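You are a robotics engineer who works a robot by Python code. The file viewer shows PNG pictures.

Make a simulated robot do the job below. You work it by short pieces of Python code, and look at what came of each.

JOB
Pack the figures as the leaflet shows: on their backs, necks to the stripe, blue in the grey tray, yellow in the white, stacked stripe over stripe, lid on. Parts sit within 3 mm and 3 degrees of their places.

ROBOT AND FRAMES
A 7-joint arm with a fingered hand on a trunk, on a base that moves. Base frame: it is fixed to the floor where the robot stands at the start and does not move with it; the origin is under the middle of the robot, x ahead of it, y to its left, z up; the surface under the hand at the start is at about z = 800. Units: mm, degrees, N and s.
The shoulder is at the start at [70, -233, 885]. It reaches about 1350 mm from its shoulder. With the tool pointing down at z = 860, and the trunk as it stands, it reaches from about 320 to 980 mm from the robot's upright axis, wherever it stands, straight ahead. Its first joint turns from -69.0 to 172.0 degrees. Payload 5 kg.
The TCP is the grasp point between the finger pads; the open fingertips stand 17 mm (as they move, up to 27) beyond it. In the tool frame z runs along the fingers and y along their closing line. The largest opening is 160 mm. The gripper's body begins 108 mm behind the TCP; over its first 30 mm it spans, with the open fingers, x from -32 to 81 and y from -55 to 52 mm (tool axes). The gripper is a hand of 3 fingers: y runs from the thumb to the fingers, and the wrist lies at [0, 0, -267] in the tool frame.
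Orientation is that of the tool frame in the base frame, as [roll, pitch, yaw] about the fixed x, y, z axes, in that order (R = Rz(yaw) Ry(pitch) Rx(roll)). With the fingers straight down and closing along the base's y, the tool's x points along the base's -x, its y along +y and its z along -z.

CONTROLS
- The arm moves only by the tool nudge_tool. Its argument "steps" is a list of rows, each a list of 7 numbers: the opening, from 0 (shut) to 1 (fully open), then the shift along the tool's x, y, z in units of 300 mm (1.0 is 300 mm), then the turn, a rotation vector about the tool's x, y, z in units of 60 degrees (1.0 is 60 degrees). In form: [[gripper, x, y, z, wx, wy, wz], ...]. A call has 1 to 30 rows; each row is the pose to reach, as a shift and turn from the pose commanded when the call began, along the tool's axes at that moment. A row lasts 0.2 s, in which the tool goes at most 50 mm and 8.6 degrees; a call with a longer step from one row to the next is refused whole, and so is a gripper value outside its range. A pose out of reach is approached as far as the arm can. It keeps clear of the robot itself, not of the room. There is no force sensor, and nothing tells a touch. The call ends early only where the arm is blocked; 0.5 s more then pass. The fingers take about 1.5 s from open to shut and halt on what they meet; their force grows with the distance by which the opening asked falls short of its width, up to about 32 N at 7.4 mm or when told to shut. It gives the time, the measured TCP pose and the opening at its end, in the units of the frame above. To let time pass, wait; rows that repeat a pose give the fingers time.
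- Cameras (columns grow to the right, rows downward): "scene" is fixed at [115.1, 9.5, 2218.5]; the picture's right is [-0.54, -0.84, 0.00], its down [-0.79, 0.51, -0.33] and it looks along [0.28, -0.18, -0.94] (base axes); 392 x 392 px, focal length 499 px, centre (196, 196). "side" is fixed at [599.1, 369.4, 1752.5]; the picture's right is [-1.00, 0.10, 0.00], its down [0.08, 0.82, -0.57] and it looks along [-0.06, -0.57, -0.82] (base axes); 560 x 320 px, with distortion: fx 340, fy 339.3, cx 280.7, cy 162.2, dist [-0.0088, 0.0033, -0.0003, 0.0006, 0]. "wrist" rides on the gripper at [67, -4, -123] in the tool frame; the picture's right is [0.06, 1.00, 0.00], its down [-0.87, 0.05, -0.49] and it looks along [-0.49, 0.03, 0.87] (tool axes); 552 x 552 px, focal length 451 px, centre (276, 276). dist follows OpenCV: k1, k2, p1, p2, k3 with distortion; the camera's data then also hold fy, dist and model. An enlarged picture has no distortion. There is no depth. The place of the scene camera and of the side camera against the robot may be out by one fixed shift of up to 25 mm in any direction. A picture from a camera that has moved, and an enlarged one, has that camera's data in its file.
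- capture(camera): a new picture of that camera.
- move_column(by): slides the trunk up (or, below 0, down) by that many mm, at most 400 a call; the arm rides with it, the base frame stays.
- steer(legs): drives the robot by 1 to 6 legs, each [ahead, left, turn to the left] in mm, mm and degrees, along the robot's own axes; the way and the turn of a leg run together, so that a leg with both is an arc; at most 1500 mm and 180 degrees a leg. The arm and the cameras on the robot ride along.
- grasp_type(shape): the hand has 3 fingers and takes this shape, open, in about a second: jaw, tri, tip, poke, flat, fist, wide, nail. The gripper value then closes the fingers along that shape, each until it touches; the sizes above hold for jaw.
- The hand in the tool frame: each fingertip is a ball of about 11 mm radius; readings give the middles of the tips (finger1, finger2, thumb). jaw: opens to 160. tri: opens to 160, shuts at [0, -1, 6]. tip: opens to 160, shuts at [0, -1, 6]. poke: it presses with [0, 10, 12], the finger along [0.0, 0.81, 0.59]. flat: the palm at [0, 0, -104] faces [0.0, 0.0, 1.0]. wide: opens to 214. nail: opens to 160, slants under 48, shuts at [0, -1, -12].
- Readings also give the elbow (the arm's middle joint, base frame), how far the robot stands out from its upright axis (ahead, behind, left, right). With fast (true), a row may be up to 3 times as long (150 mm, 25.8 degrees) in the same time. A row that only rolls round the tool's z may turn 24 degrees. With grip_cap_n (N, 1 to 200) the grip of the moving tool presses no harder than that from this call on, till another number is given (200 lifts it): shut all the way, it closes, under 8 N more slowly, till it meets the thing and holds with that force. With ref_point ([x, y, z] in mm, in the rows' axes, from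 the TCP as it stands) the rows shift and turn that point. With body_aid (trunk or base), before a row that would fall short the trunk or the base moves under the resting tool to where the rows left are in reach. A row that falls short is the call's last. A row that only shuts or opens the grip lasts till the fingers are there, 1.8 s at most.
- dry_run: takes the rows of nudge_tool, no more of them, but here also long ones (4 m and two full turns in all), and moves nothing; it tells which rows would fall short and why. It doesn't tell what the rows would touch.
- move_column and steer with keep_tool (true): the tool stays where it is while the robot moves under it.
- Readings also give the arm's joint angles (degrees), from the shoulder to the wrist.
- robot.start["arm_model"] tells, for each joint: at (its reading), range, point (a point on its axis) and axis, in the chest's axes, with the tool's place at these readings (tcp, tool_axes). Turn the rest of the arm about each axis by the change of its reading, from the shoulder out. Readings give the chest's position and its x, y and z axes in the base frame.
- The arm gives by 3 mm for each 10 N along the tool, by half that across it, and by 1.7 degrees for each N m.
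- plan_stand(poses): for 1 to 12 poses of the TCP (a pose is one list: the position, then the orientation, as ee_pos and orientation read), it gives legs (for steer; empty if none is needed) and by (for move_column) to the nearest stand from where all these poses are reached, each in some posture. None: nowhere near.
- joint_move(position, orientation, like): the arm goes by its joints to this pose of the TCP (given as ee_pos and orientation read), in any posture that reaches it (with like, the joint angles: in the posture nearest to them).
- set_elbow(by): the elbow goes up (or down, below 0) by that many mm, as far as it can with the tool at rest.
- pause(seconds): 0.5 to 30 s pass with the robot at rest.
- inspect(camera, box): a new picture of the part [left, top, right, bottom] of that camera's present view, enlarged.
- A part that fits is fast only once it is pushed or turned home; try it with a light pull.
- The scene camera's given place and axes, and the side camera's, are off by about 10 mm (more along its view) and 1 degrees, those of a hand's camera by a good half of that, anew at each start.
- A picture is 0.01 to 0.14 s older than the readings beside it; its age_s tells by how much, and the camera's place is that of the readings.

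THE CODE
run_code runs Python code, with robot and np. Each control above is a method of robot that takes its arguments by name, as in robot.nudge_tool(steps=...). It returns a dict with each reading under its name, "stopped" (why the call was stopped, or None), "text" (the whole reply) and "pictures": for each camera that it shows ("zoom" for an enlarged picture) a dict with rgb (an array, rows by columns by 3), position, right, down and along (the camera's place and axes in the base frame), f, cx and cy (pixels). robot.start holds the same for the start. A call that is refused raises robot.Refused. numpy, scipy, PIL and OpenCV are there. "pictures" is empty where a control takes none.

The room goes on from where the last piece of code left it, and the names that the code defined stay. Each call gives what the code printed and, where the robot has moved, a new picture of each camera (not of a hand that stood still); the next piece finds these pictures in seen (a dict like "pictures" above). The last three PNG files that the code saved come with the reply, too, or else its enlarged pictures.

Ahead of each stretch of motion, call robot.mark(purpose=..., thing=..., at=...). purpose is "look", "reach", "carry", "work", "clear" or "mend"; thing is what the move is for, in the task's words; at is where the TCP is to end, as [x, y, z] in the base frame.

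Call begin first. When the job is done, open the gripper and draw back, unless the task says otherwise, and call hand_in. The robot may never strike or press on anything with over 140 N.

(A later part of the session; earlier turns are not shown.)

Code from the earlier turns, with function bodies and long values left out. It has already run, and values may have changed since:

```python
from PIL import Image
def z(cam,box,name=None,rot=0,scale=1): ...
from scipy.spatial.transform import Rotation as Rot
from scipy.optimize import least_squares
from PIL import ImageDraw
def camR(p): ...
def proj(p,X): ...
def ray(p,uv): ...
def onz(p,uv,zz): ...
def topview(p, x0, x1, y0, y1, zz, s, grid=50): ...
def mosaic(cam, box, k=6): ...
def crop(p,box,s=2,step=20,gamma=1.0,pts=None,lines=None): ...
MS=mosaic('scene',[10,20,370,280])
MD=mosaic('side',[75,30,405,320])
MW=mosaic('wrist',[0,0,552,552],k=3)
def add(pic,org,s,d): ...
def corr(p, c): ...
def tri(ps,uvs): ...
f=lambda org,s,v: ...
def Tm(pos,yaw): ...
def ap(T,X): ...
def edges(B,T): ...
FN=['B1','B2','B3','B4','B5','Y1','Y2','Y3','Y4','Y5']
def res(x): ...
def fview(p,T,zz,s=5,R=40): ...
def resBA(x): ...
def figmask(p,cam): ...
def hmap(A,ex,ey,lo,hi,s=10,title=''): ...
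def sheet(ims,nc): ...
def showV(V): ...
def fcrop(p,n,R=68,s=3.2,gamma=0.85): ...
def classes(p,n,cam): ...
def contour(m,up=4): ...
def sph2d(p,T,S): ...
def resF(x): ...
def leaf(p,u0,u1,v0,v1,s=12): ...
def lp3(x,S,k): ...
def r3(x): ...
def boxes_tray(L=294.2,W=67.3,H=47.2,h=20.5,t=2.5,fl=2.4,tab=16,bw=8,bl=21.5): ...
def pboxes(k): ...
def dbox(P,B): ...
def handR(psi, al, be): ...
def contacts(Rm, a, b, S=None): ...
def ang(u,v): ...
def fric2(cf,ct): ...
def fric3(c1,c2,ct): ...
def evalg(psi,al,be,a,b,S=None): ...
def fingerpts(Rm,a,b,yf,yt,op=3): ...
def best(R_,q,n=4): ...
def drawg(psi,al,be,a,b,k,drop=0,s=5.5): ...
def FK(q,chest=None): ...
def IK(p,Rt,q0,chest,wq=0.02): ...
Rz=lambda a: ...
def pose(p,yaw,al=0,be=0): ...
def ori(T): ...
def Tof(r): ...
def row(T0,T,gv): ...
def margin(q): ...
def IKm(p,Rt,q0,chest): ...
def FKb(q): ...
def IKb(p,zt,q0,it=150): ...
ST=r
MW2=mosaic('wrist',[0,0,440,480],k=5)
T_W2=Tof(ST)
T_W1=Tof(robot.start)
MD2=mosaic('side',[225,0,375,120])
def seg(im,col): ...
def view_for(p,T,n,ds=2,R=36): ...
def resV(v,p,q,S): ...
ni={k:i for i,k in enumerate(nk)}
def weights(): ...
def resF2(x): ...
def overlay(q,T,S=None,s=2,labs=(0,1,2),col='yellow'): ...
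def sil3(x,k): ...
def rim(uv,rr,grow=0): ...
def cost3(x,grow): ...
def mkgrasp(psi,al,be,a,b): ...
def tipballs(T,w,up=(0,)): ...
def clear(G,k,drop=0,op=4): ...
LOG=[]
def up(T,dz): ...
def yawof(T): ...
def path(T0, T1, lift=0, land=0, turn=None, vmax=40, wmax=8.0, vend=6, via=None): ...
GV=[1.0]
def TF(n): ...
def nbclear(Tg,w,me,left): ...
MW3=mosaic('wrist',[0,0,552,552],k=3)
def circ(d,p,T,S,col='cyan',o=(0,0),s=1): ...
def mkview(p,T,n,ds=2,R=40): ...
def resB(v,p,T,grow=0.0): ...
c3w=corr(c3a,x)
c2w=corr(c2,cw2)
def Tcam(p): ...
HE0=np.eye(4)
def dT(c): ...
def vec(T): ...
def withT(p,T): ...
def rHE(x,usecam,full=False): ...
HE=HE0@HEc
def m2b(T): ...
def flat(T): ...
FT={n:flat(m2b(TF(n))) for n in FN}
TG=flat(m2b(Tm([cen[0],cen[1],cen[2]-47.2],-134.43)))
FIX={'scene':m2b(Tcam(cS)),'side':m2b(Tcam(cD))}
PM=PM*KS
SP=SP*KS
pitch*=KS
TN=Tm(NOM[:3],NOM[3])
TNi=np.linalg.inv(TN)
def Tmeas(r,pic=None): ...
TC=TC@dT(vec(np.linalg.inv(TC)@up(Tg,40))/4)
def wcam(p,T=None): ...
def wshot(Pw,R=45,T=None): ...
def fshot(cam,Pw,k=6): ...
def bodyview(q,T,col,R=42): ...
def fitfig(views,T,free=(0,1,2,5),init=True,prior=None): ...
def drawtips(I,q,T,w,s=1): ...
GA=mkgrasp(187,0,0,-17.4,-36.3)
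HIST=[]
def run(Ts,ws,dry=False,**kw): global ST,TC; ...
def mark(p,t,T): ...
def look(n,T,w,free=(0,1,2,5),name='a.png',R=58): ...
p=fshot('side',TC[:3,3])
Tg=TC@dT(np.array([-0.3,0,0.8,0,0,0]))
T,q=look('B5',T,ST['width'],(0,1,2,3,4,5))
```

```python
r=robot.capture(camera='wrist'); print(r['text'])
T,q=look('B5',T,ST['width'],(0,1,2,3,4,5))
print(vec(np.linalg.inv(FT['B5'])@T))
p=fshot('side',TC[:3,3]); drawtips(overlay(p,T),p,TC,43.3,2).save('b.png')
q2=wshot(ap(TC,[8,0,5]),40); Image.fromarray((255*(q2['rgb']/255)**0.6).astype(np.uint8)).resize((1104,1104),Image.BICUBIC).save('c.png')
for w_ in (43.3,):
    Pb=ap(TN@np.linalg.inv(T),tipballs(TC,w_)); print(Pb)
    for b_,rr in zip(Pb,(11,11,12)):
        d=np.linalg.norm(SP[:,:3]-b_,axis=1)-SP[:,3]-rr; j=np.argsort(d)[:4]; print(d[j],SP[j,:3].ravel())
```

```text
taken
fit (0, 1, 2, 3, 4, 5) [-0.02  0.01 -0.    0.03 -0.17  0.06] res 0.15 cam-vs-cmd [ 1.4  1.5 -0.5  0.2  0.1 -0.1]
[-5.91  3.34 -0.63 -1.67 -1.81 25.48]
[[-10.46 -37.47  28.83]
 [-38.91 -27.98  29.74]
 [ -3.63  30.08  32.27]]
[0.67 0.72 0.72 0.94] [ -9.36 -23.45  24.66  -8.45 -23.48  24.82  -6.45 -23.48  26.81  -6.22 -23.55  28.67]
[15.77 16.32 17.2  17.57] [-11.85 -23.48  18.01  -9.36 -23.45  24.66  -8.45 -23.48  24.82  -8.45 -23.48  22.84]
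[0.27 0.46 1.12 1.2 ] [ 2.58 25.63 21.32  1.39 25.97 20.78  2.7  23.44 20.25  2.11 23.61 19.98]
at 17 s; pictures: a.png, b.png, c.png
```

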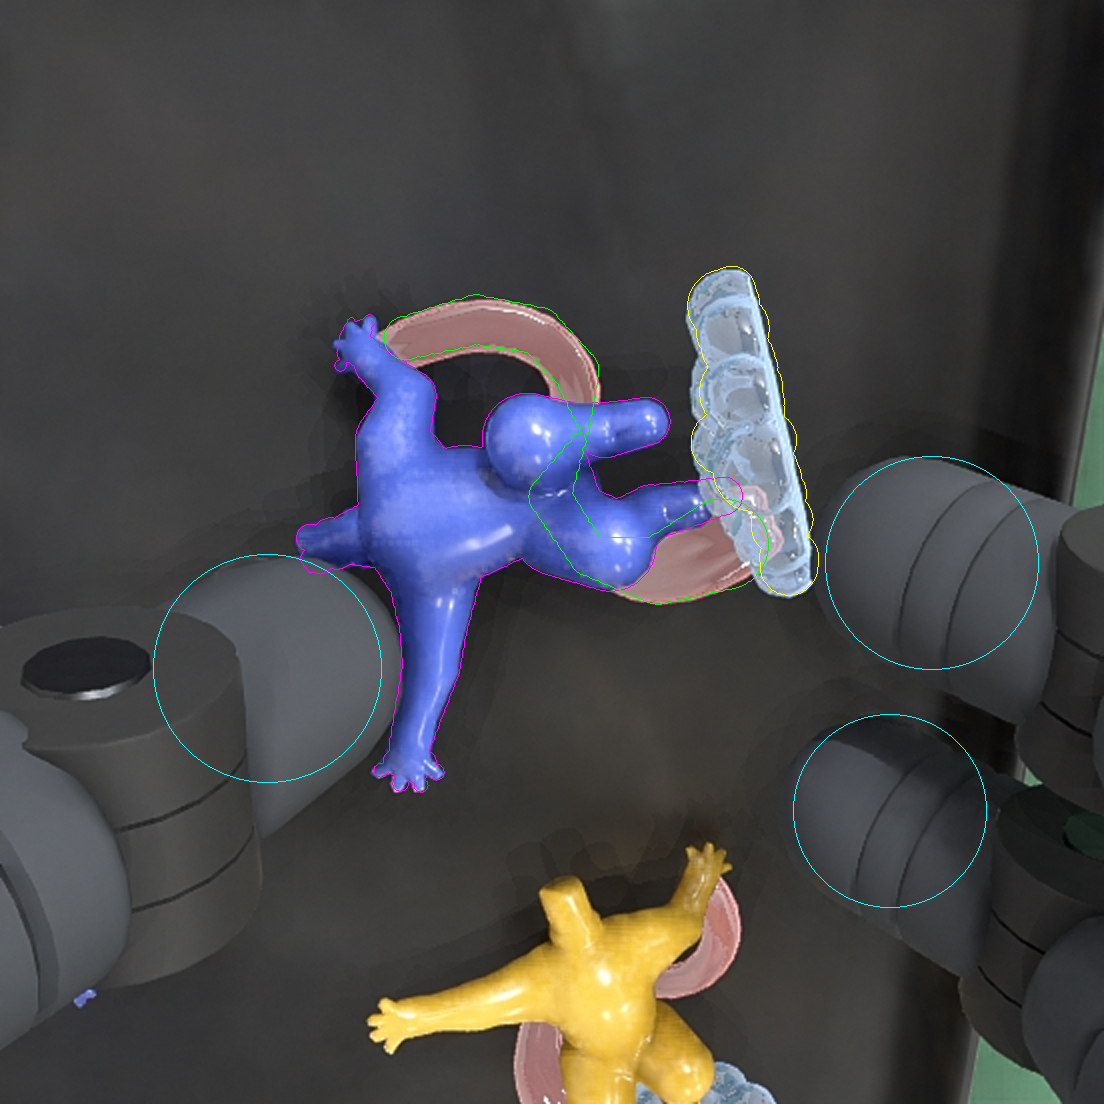

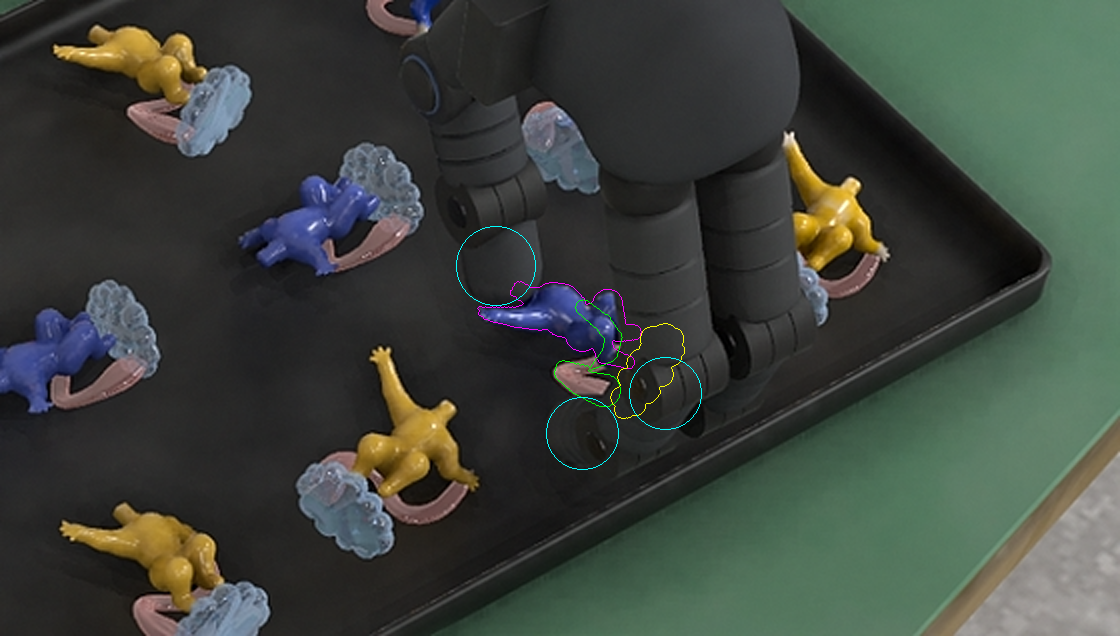

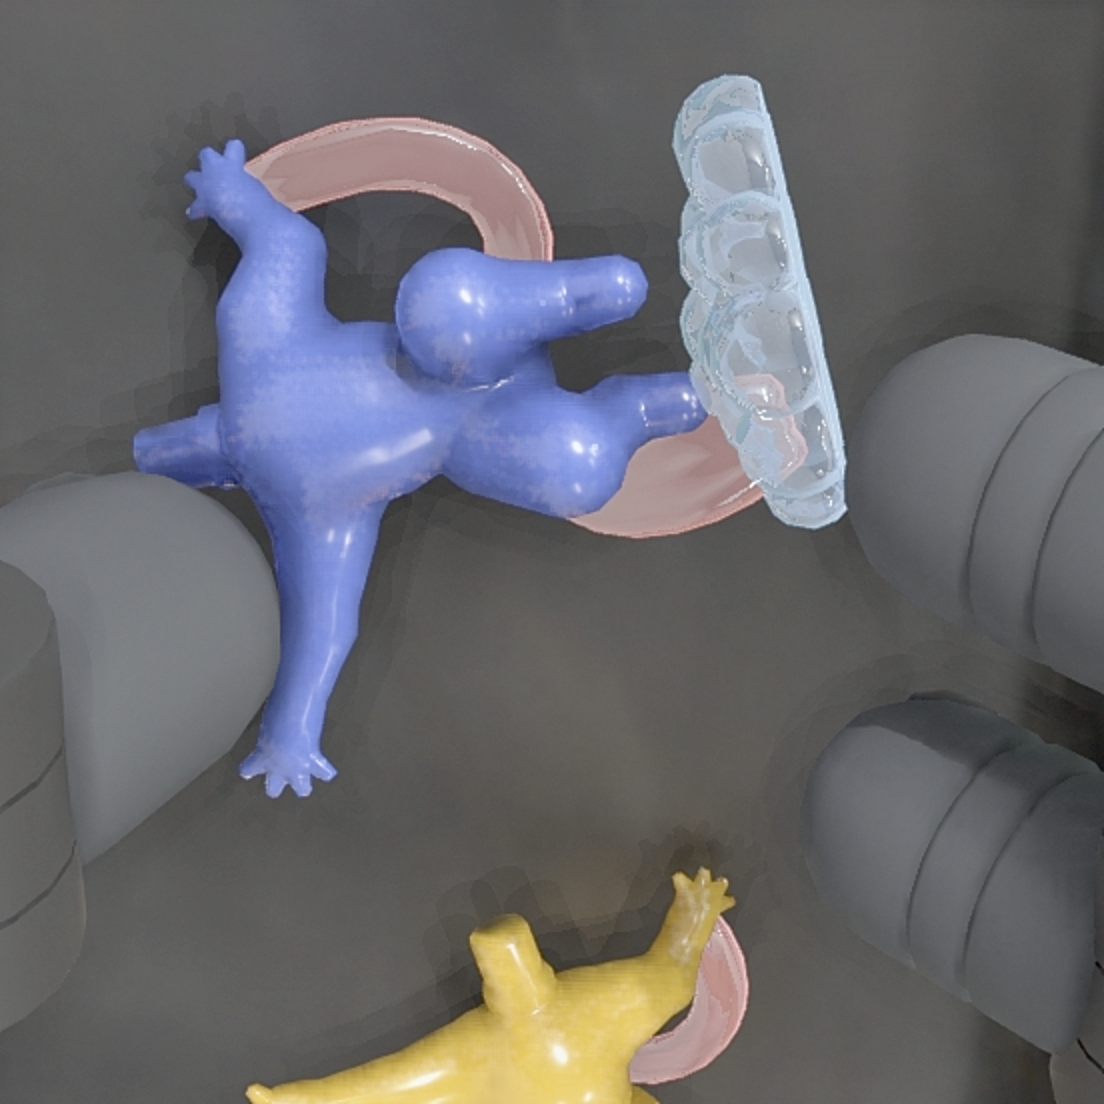

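```python
q=withT(MW3,HE)
for nm,uv,xx in (('f1',(1473.5,716.5),27),('f2',(1382,1008),-3),('th',(135.8,815.8),13)):
    d=ray(q,np.array(uv)); print(nm,q['position']+d*(xx-q['position'][0])/d[0])
RB=np.array([11,11,12.])
def ballgap(Tt,w,Tf):   # gaps of the three tips (and the links above) to a figure
    Pb=ap(TN@np.linalg.inv(Tf),tipballs(Tt,w,(0,7,14))).reshape(3,3,3)
    return (np.linalg.norm(Pb[:,:,None]-SP[:,:3],axis=-1)-SP[:,3]).min((0,2))-RB
def clear(G,k,Tp=np.eye(4),op=4):
    return np.min([dbox(ap(Tp,tipballs(G['T'],G['w']+o,(0,8,16))),pboxes(k)).reshape(3,3).min(0)-RB for o in (0,op/2,op)],0)
print('neck end',ap(TN,PM[[ni['n%d'%i] for i in range(5)],:3]),PM[[ni['n%d'%i] for i in range(5)],3],ap(TN,PM[ni['nt'],:3]),'COM~',(SP[:201,:3]*SP[:201,3:]**3).sum(0)/(SP[:201,3]**3).sum())
def axial(act,xt,zt,xf,zf,yn=27.1,yc=-26.4):
    # act: +1 finger1 presses the base, -1 finger2
    Pt=np.array([xt,yn+12,zt]); Pf=np.array([xf,yc-11,zf]); D=np.linalg.norm(Pf-Pt); Y=np.sqrt(D*D-226); w=Y-23
    loc=np.array([act*15,Y,1.])
    s_=least_squares(lambda a: handR(a[0],0,a[1])@loc-(Pf-Pt),[180,0]); Rm=handR(s_.x[0],0,s_.x[1])
    T=np.eye(4); T[:3,:3]=Rm; T[:3,3]=Pt-Rm@[0,-w/2-12,5]
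    return dict(T=T,w=w,par=s_.x)
for G in (axial(1,2,22,2,24),axial(-1,2.3,22,3,24)):
    print(G['par'],G['w'],ballgap(G['T'],G['w'],TN),[(k,dz,clear(G,k,Tm([0,0,dz],0))) for k in (0,2,4) for dz in (7,9)])
```

```text
f1 [ 27.    58.31 -16.17]
f2 [ -3.    58.67 -16.04]
th [ 13.   -51.61 -18.45]
neck end [[ 4.06 25.5  19.47]
 [ 2.58 25.63 21.32]
 [ 1.39 25.97 20.78]
 [ 0.88 25.64 19.36]
 [ 3.08 24.19 16.45]] [1.54 1.09 0.74 1.15 0.98] [ 2.83 21.25 19.19] COM~ [ 2.17  1.18 19.47]
[168.69  -2.29] 52.03499183714223 [-0.4   4.46  0.42] [(0, 7, array([  0.37, -11.31,  -1.65])), (0, 9, array([  2.26, -11.31,   0.07])), (2, 7, array([ 0.37, -0.36, -1.65])), (2, 9, array([2.26, 1.64, 0.07])), (4, 7, array([-0.72, -0.36, -1.65])), (4, 9, array([-0.56,  1.64, -0.64]))]
[191.83  -2.29] 52.03825690939256 [ 5.2  -0.49  0.4 ] [(0, 7, array([-0.36,  0.37, -1.65])), (0, 9, array([1.64, 2.26, 0.07])), (2, 7, array([-0.36,  0.37, -1.65])), (2, 9, array([1.64, 2.26, 0.07])), (4, 7, array([-8.97, -1.42, -1.65])), (4, 9, array([-8.91, -1.37, -0.9 ]))]
at 17 s; pictures: none, as the robot has not moved
```

```python
T,q=look('B5',T,43.3,(0,1,2,5)); 
q=wshot(ap(T,[-2,-2,15]),50); T,x,e=fitfig([bodyview(q,flat(T),'B')],flat(T)); print(T[:3,3],x,e)
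G1=axial(1,2.2,23.3,2.2,23.3); G2=axial(-1,2.4,23.3,3,23.3)
Tg=T@TNi@G1['T']; print(vec(np.linalg.inv(TC)@Tg))
Ts=[TC]+path(TC,Tg,vmax=6,vend=4); ws=[62]*len(Ts)
for t_ in Ts: print(ballgap(t_,61,T))
FT['B5']=T
print({n:ballgap(Tg,62,FT[n]).min().round(1) for n in FN})
```

```text
fit (0, 1, 2, 5) [-0.01  0.   -0.09 -0.  ] res 0.14 cam-vs-cmd [ 1.4  1.5 -0.5  0.2  0.1 -0.1]
[ 333.63 -403.05  807.76] [-0.73  0.57 -0.9  -0.8 ] 0.1514274113409387
[ 7.3  -6.18  8.32 -0.76  0.04 -6.39]
[ 9.53 20.53  4.29]
[ 7.14 15.7   3.77]
[ 5.58 10.79  4.09]
[4.19 7.1  4.88]
{'B1': np.float64(93.7), 'B2': np.float64(91.8), 'B3': np.float64(10.0), 'B4': np.float64(40.7), 'B5': np.float64(4.7), 'Y1': np.float64(142.3), 'Y2': np.float64(83.8), 'Y3': np.float64(108.3), 'Y4': np.float64(32.2), 'Y5': np.float64(41.7)}
at 17 s; pictures: a.png
```

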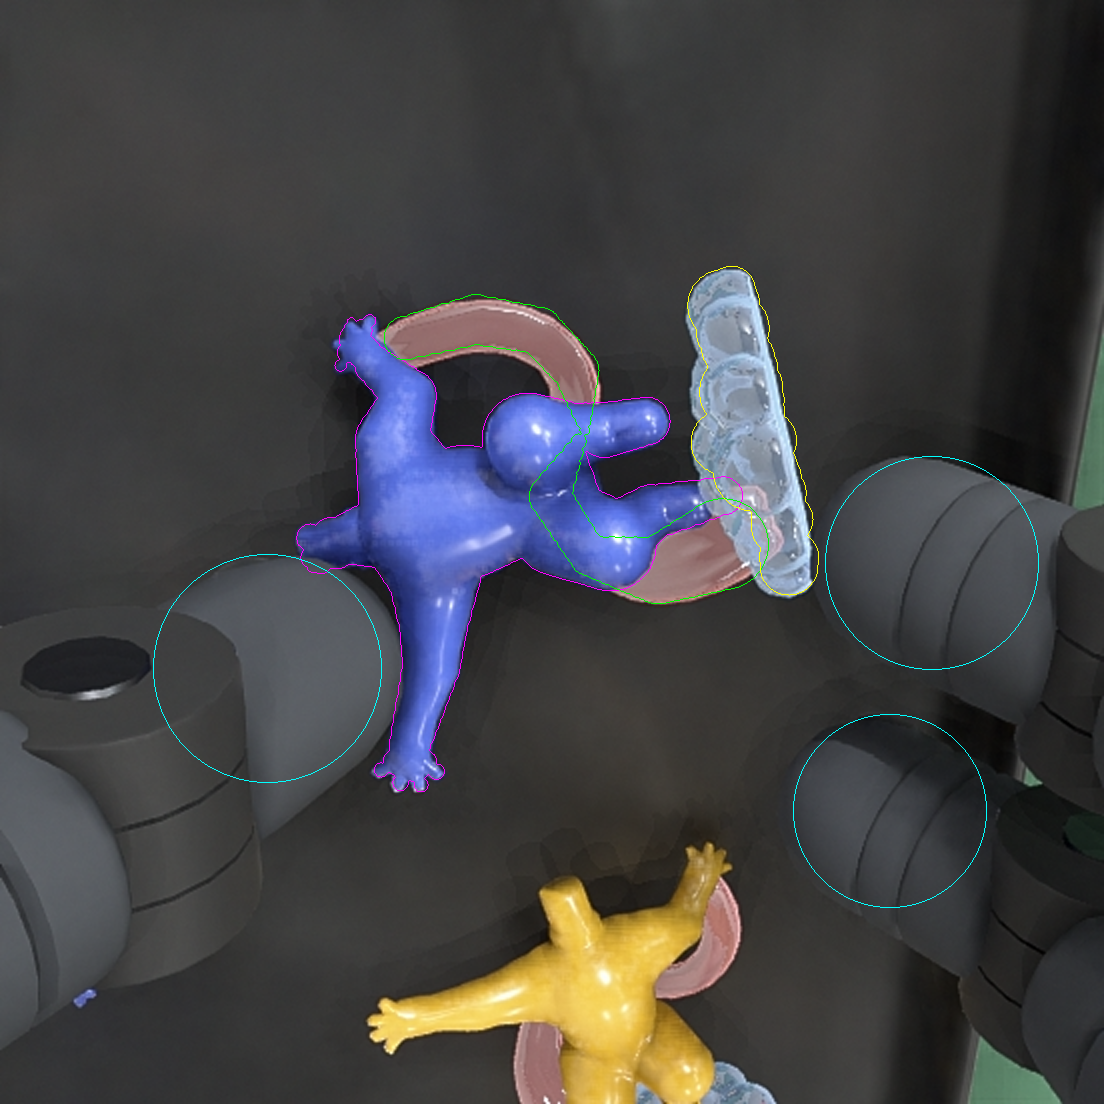

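```python
bS,bD=withT(MS,FIX['scene']),withT(MD,FIX['side'])
c=tri([bS,bD],[f((1130,680),1.5,(42,668)),f((1050,270),1.7,(465,899))]); print(c)
zr=817
RC=np.array([onz(bD,f((1050,270),1.7,v),zr) for v in ((465,899),(58,410),(817,44),(1266,455))]); print(RC)
# straight rim lines from the mid sides
TBk=Tm([*RC.mean(0)[:2],803],np.degrees(np.arctan2(*((RC[3]+RC[2]-RC[0]-RC[1])[[1,0]])))); Lc=ap(np.linalg.inv(TBk),RC); print(Lc)
hx,hy=np.abs(Lc[:,0]).mean()+3,np.abs(Lc[:,1]).mean()+3
RIM=np.array([[-hx,hx,-hy,-hy+6,0,14.5],[-hx,hx,hy-6,hy,0,14.5],[-hx,-hx+6,-hy,hy,0,14.5],[hx-6,hx,-hy,hy,0,14.5]])
crop(bD,[1050,270,1830,840],s=1.5,step=0,gamma=0.6,lines=proj(bD,edges(RIM,TBk))).save('a.png')
def rimgap(Tt,w): return dbox(ap(np.linalg.inv(TBk),tipballs(Tt,w)),RIM)-RB
for n in FN:
    print(n,[(rimgap(FT[n]@TNi@G['T'],61).round(0),min((ballgap(FT[n]@TNi@G['T'],61,FT[m]).min().round(0),m) for m in FN if m!=n),round(yawof(FT[n]@TNi@G['T']))) for G in (G1,G2)])
```

```text
[ 495.21 -256.57  818.9 ]
[[ 494.25 -257.01  817.  ]
 [ 615.44 -489.18  817.  ]
 [ 303.4  -652.17  817.  ]
 [ 182.   -419.61  817.  ]]
[[-175.98 -130.95   14.  ]
 [-176.07  130.95   14.  ]
 [ 175.97  131.17   14.  ]
 [ 176.07 -131.17   14.  ]]
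B1 [(array([ 2., -3., 52.]), (np.float64(2.0), 'B4'), -133), (array([22.,  3., 50.]), (np.float64(3.0), 'B4'), -110)]
B2 [(array([104.,  89.,  18.]), (np.float64(20.0), 'B3'), -255), (array([ 84., 104.,  18.]), (np.float64(20.0), 'B3'), -232)]
B3 [(array([112.,  93., 115.]), (np.float64(16.0), 'B5'), -248), (array([ 81., 109., 113.]), (np.float64(18.0), 'B2'), -225)]
B4 [(array([ 94., 108.,  23.]), (np.float64(18.0), 'B3'), -44), (array([69., 92., 24.]), (np.float64(22.0), 'Y5'), -21)]
B5 [(array([ 1., -0., 82.]), (np.float64(10.0), 'B3'), 31), (array([14.,  2., 81.]), (np.float64(9.0), 'Y5'), 54)]
Y1 [(array([42., 16., -3.]), (np.float64(15.0), 'B2'), -1), (array([74., 44., -4.]), (np.float64(13.0), 'B2'), 22)]
Y2 [(array([75., 77., -4.]), (np.float64(16.0), 'B3'), 32), (array([60., 74., -4.]), (np.float64(17.0), 'B3'), 55)]
Y3 [(array([-2.,  1., 43.]), (np.float64(6.0), 'B2'), 17), (array([ 2., -2., 42.]), (np.float64(6.0), 'B2'), 40)]
Y4 [(array([22., 52., 42.]), (np.float64(-0.0), 'B5'), -58), (array([-2., 20., 44.]), (np.float64(-1.0), 'B5'), -35)]
Y5 [(array([16., 45.,  3.]), (np.float64(12.0), 'B5'), -51), (array([-3., 14.,  4.]), (np.float64(14.0), 'B5'), -28)]
at 17 s; pictures: a.png
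```

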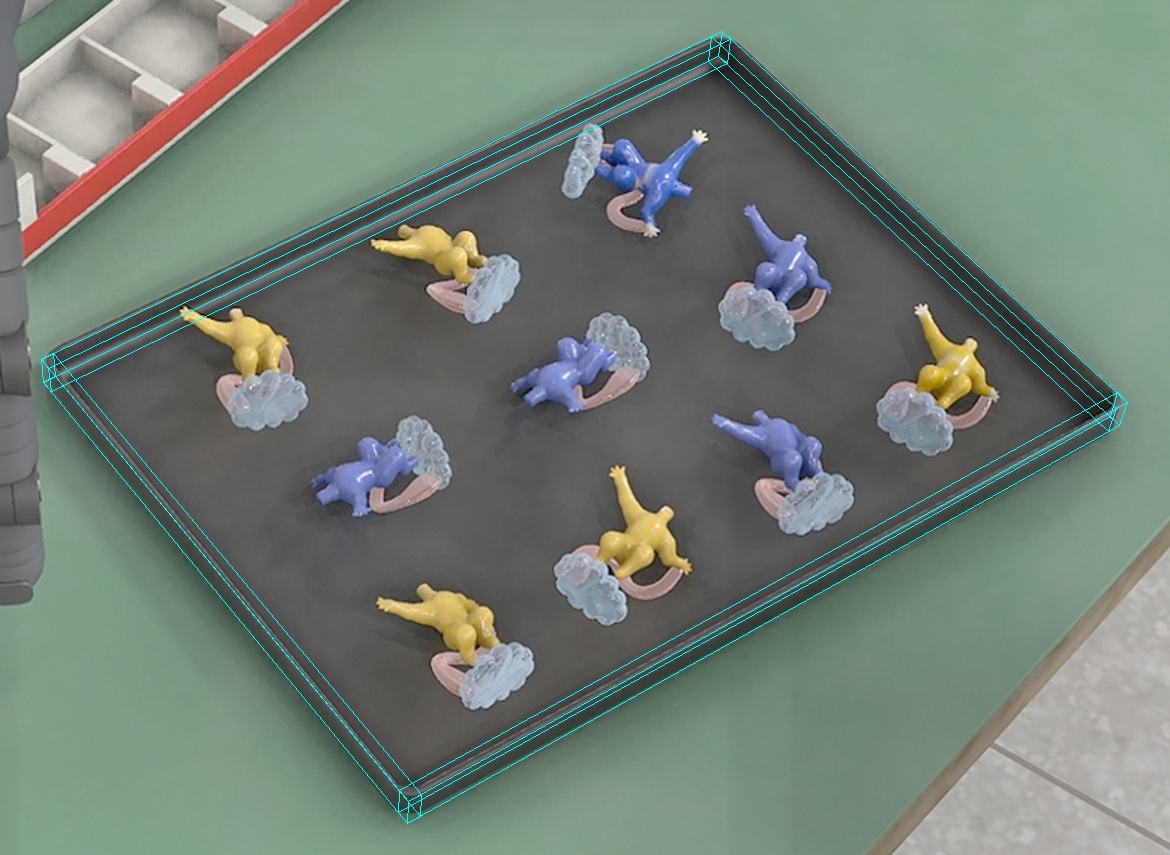

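```python
def toolpt(s_,d_): return ap(np.linalg.inv(T_W1),tri([bS,bD],[f((720,500),3.5,s_),f((840,100),2,d_)]))
print('nail mid',toolpt((153,840),(294,1142)),toolpt((287,1035),(435,1131)))
q=withT(MW,HE)
p=fshot('side',ap(TC,[0,35,5])); I=Image.fromarray((255*(p['rgb']/255)**0.45).astype(np.uint8)).resize((1400,795),Image.BICUBIC); drawtips(I,p,TC,43.3,2.5).save('a.png')
p2=withT(MD2,FIX['side']); I=crop(p2,[380,540,580,700],s=6,step=0,gamma=0.5); circ(ImageDraw.Draw(I),p2,T_W2,[(15,90.5,6,11),(-15,90.5,6,11)],o=(380,540),s=6); I.save('b.png')
b3=withT(MW3,HIST[0][0]@np.linalg.inv(dT(np.zeros(6)))@HE)
b3=withT(MW3,m2b(Tcam(c3w))); b2=withT(MW2,m2b(Tcam(c2w)))
sheet([crop(b3,[1000,1000,1400,1600],s=1.6,step=0,gamma=0.5,lines=proj(b3,edges(RIM,TBk))),crop(b2,[1700,500,2100,1100],s=1.6,step=0,gamma=0.5,lines=proj(b2,edges(RIM,TBk)))],2).save('c.png')
```

```text
nail mid [-15.24  99.32   7.54] [15.04 99.28  7.93]
at 17 s; pictures: a.png, b.png, c.png
```

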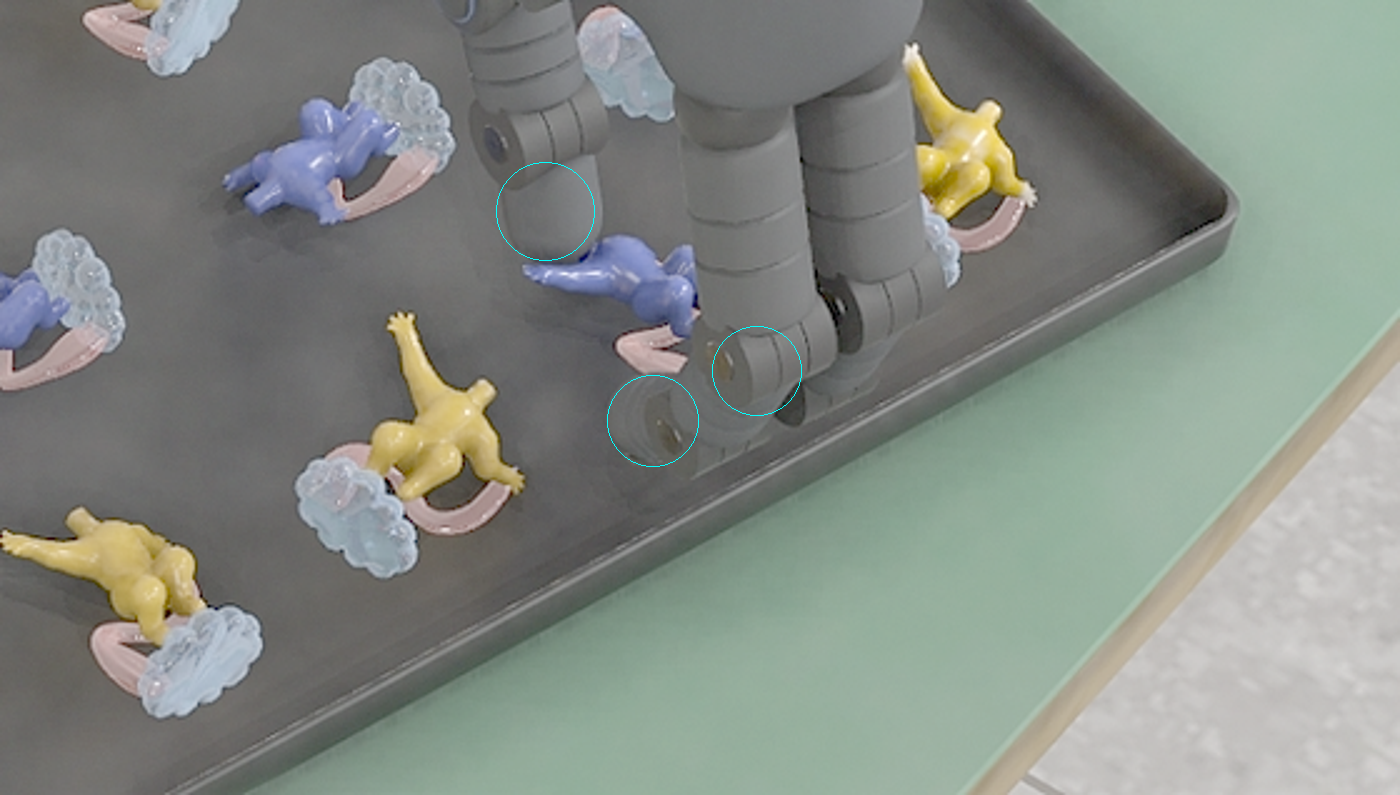

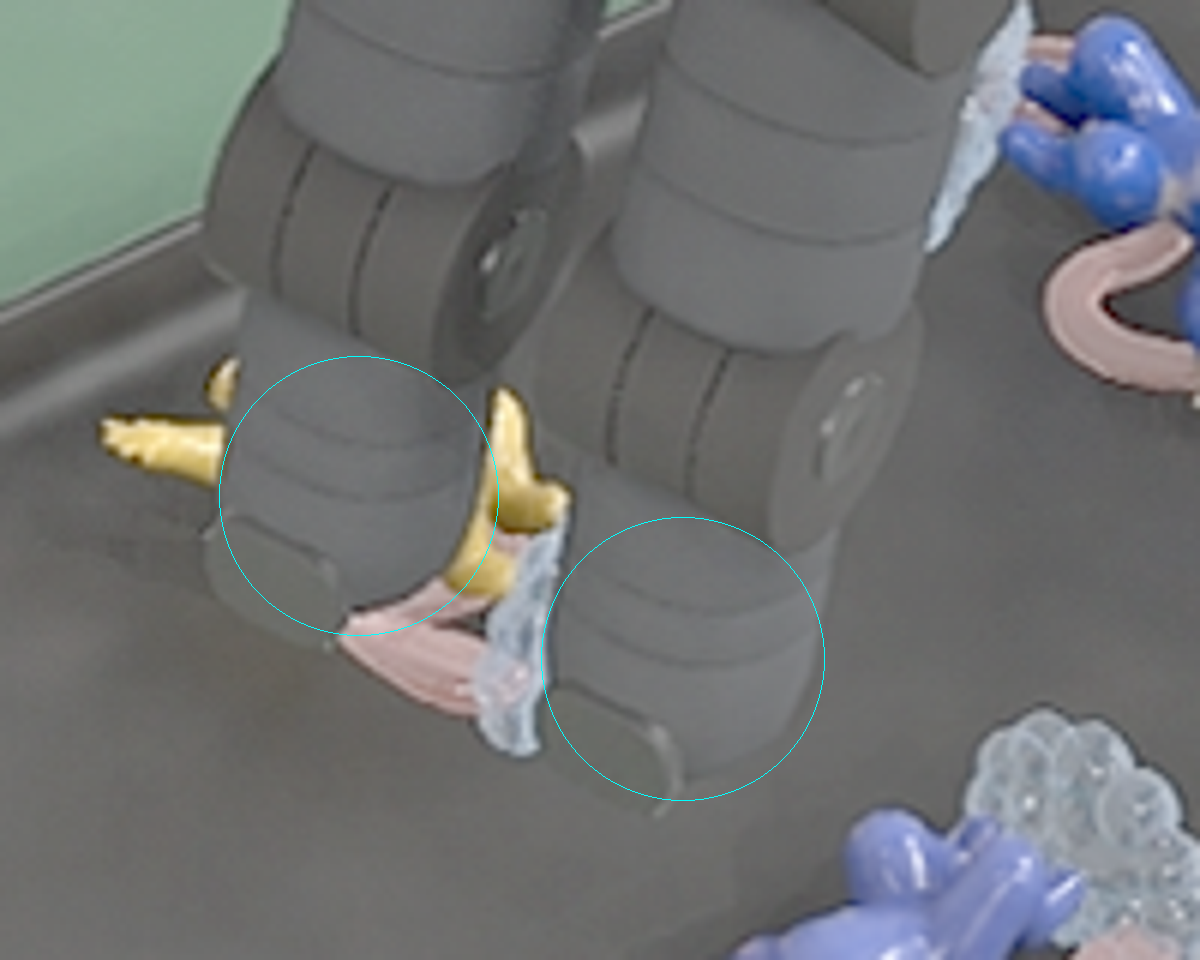

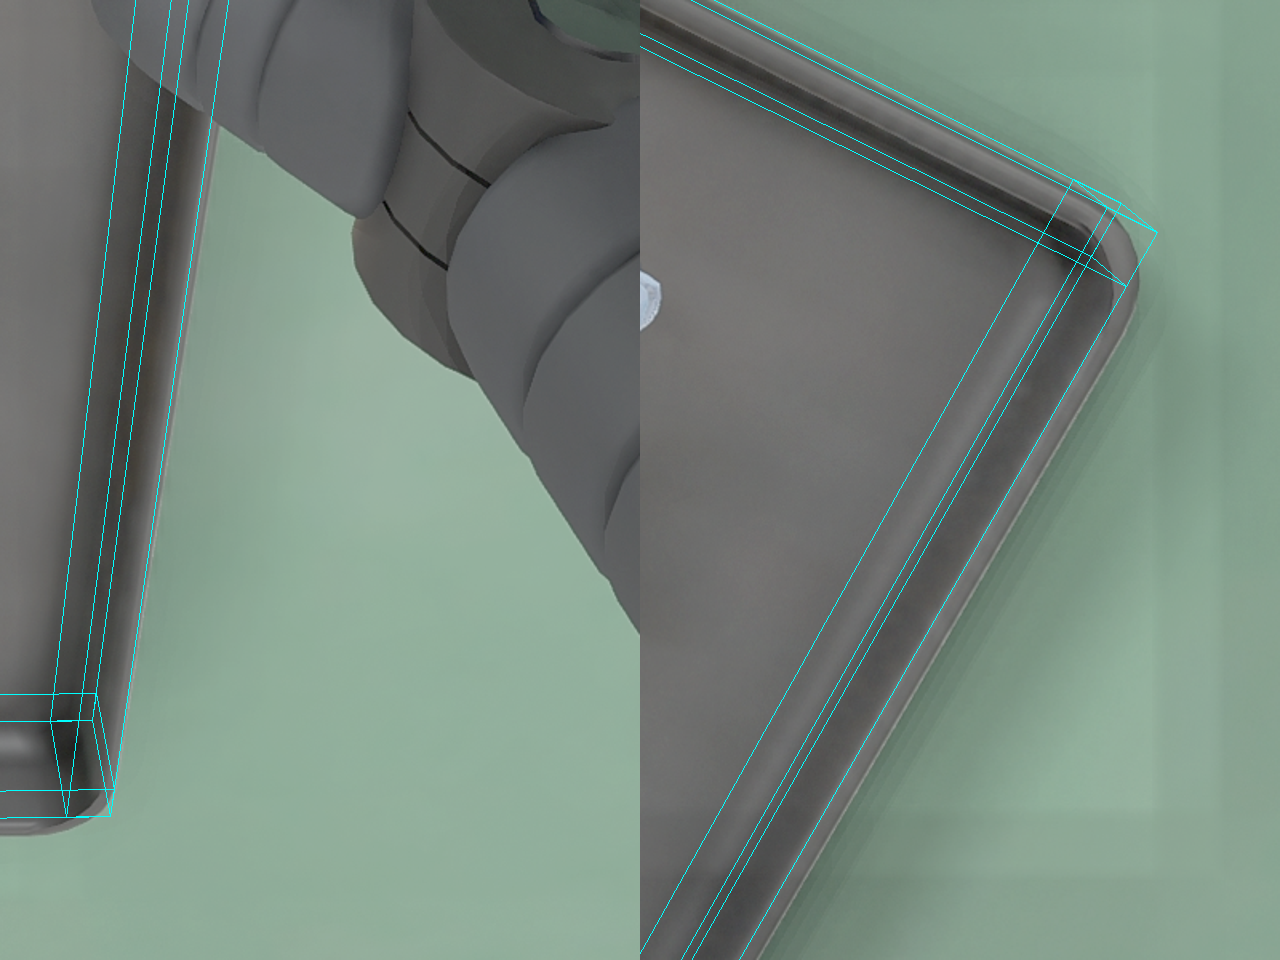

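```python
hx+=1.5; hy+=0.5
RIM=np.array([[-hx,hx,-hy,-hy+4,0,15.5],[-hx,hx,hy-4,hy,0,15.5],[-hx,-hx+4,-hy,hy,0,15.5],[hx-4,hx,-hy,hy,0,15.5]])
G1=axial(1,2.2,23.0,2.2,25.5); G2=axial(-1,2.4,23.0,3,25.5)
T=FT['B5']; Tg=T@TNi@G1['T']; print(rimgap(Tg,60),G1['w'],G1['par'])
mark('mend','blue figure',Tg)
Ts=[TC]+path(TC,Tg,vmax=6,vend=4)
run(Ts,61,grip_cap_n=5)
T,q=look('B5',T,ST['width'])
print('grasp error in tool',vec(np.linalg.inv(TC)@T@TNi@G1['T']),'balls',ap(TN@np.linalg.inv(T),tipballs(TC,ST['width'])).ravel())
p=fshot('side',TC[:3,3]); drawtips(overlay(p,T),p,TC,ST['width'],2).save('b.png')
```

```text
[ 4.6   3.2  83.53] 52.049983344435205 [168.69  -2.67]
t 18.3 pos [334.8, -399.1, 830.0] err [-2.   1.1 -0.6] [-0.03  0.11 -0.27] w 60.2 tips [[15.6, 40.5, 7.2], [-15.8, 41.1, 5.6], [-0.2, -42.0, 5.0]] q [108, 56, -127, 118, -67, 1, -13] stop None
fit (0, 1, 2, 5) [-0.04  0.14  0.51 -0.32] res 0.13 cam-vs-cmd [ 1.2  0.1  0.1  0.1  0.2 -0. ]
grasp error in tool [-0.05 -0.15 -0.51  0.   -0.01  0.32] balls [  1.66 -41.53  25.18 -27.79 -35.81  25.18   2.79  42.96  22.3 ]
at 18 s; pictures: scene, wrist, side, a.png, b.png
```

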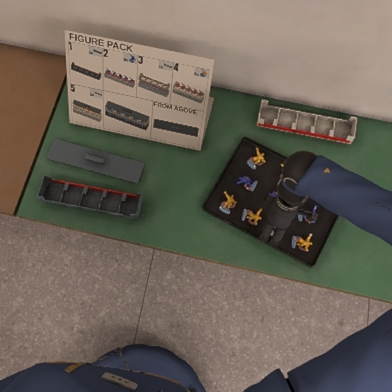

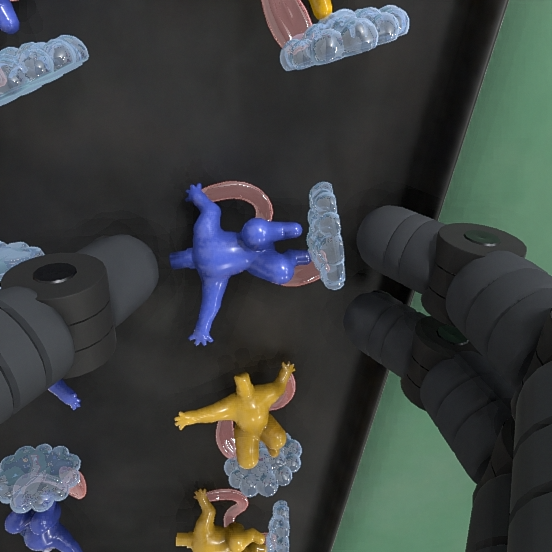

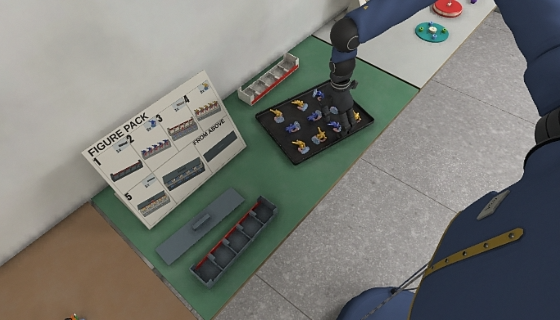

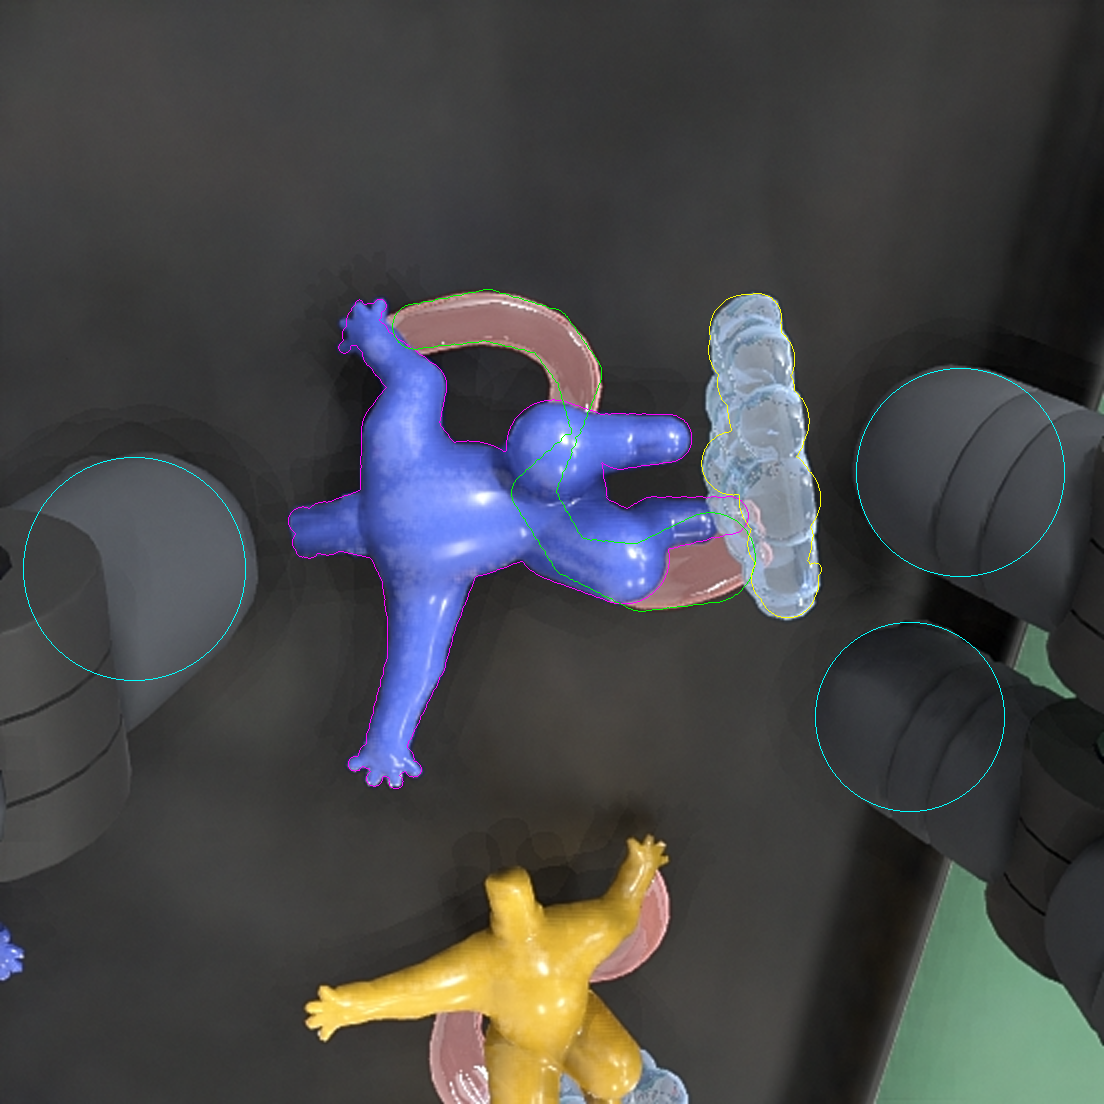

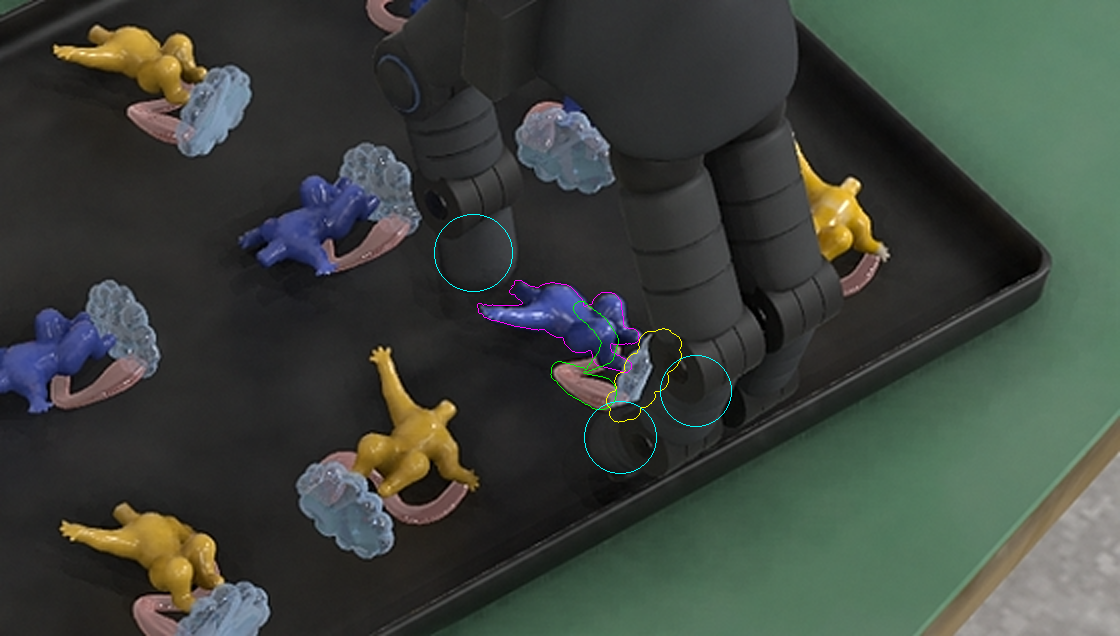

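```python
mark('reach','blue figure',TC)
T0_=T.copy()
run([TC,TC],[48.5,48.5],grip_cap_n=4)
T,q=look('B5',T,ST['width'],(0,1,2,3,4,5))
print('moved',vec(np.linalg.inv(T0_)@T),'balls',ap(TN@np.linalg.inv(T),tipballs(TC,ST['width'])).ravel())
```

```text
t 19.6 pos [335.8, -399.1, 830.6] err [-1.   1.1  0. ] [-0.03  0.21 -0.27] w 47.8 tips [[14.8, 34.5, 6.6], [-15.2, 32.6, 6.3], [-0.9, -35.2, 4.2]] q [108, 55, -127, 118, -67, 1, -13] stop None
fit (0, 1, 2, 3, 4, 5) [ 0.2  -0.67  0.35 -1.57 -1.65  0.92] res 0.13 cam-vs-cmd [ 0.6  0.6 -0.3  0.1  0.1  0. ]
moved [ 0.58 -1.05  0.31 -1.57 -1.65  0.92] balls [  2.25 -34.91  23.37 -27.09 -28.73  24.28   2.15  37.47  23.33]
at 20 s; pictures: scene, wrist, side, a.png
```

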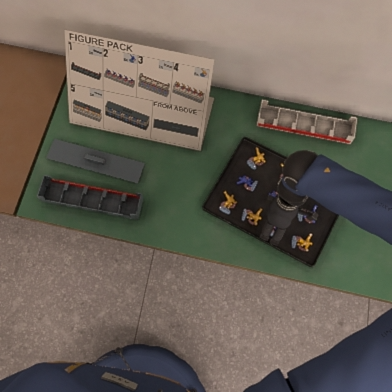

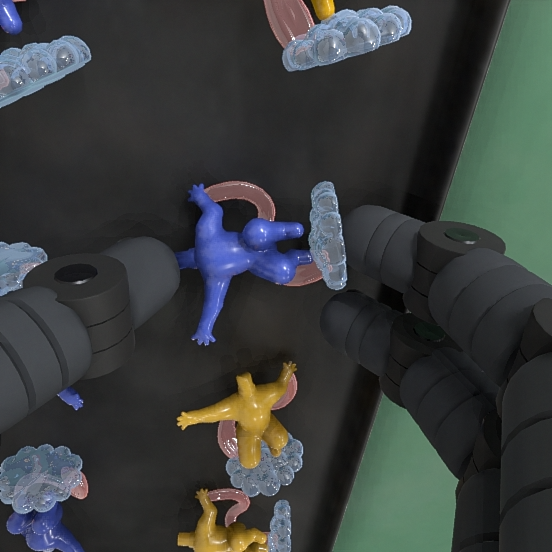

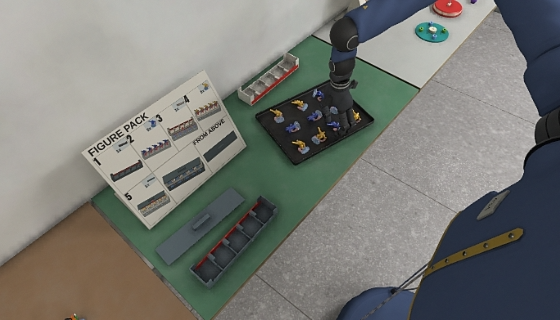

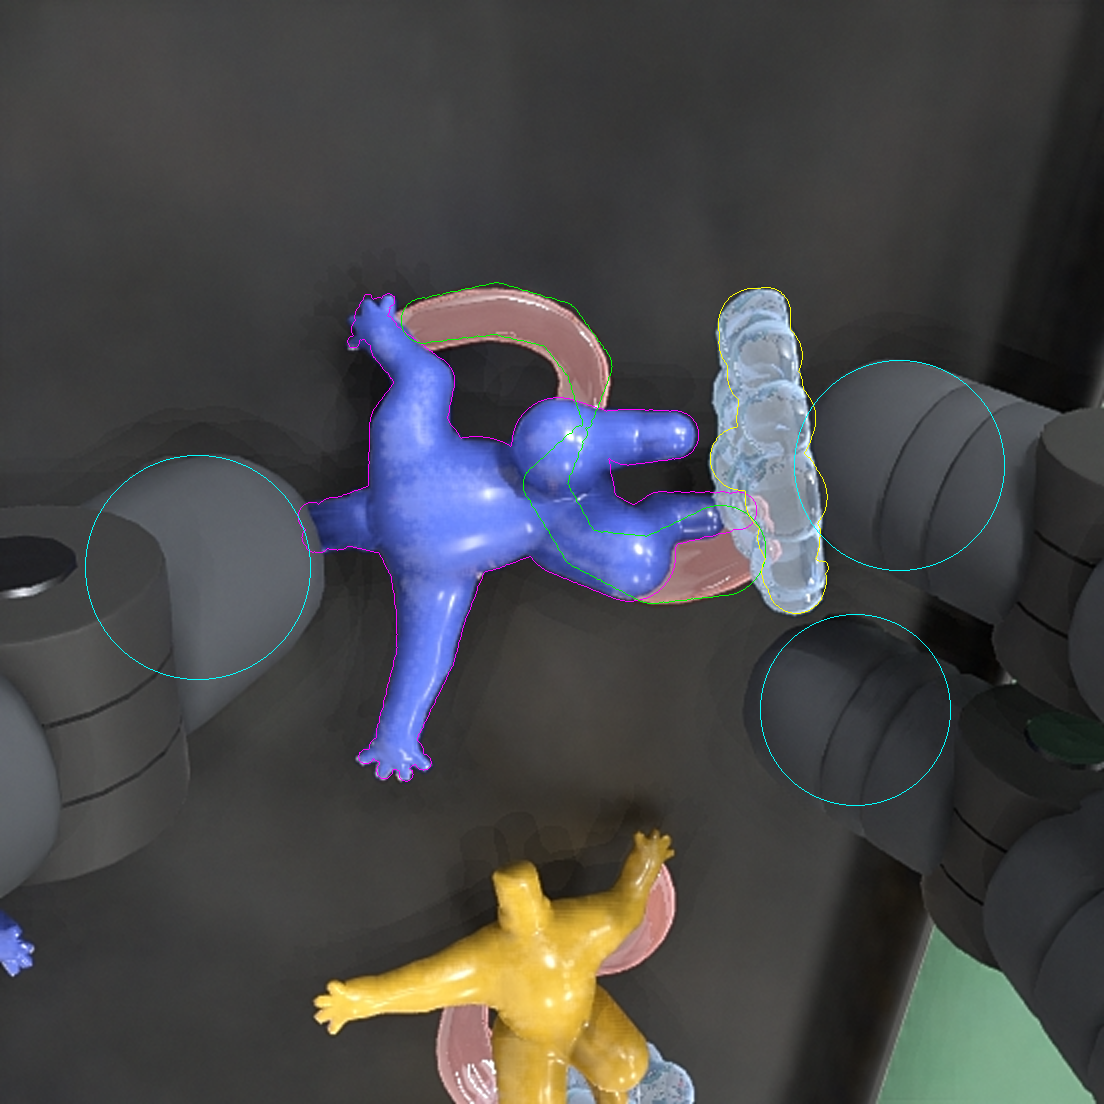

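```python
H0=np.linalg.inv(TC)@T
def pocket(k,Tt): return Tt@Tm([(k-2)*pitch,0,0],0)
mark('carry','blue figure',pocket(2,TG)@up(G1['T'],8))
run(path(TC,up(TC,40),vmax=20,vend=3),48.5)
T,q=look('B5',TC@H0,ST['width'],(0,1,2,3,4,5))
print('moved in hand',vec(np.linalg.inv(TC@H0)@T))
p=fshot('side',TC[:3,3]); drawtips(overlay(p,T),p,TC,ST['width'],2).save('b.png')
```

```text
t 20.8 pos [336.2, -398.9, 869.8] err [-0.6  1.3 -0.8] [-0.03  0.21 -0.27] w 48.7 tips [[15.6, 34.2, 6.1], [-14.9, 34.3, 4.9], [-0.1, -36.0, 5.1]] q [111, 56, -125, 120, -70, 4, -12] stop None
fit (0, 1, 2, 3, 4, 5) [-10.98  -0.39 -39.38  10.16 -29.96   3.85] res 0.13 cam-vs-cmd [-0.2 -0.1 -0.6  0.2  0.1  0. ]
moved in hand [ -4.33   1.98 -38.45  10.16 -29.96   3.85]
at 21 s; pictures: scene, wrist, side, a.png, b.png
```

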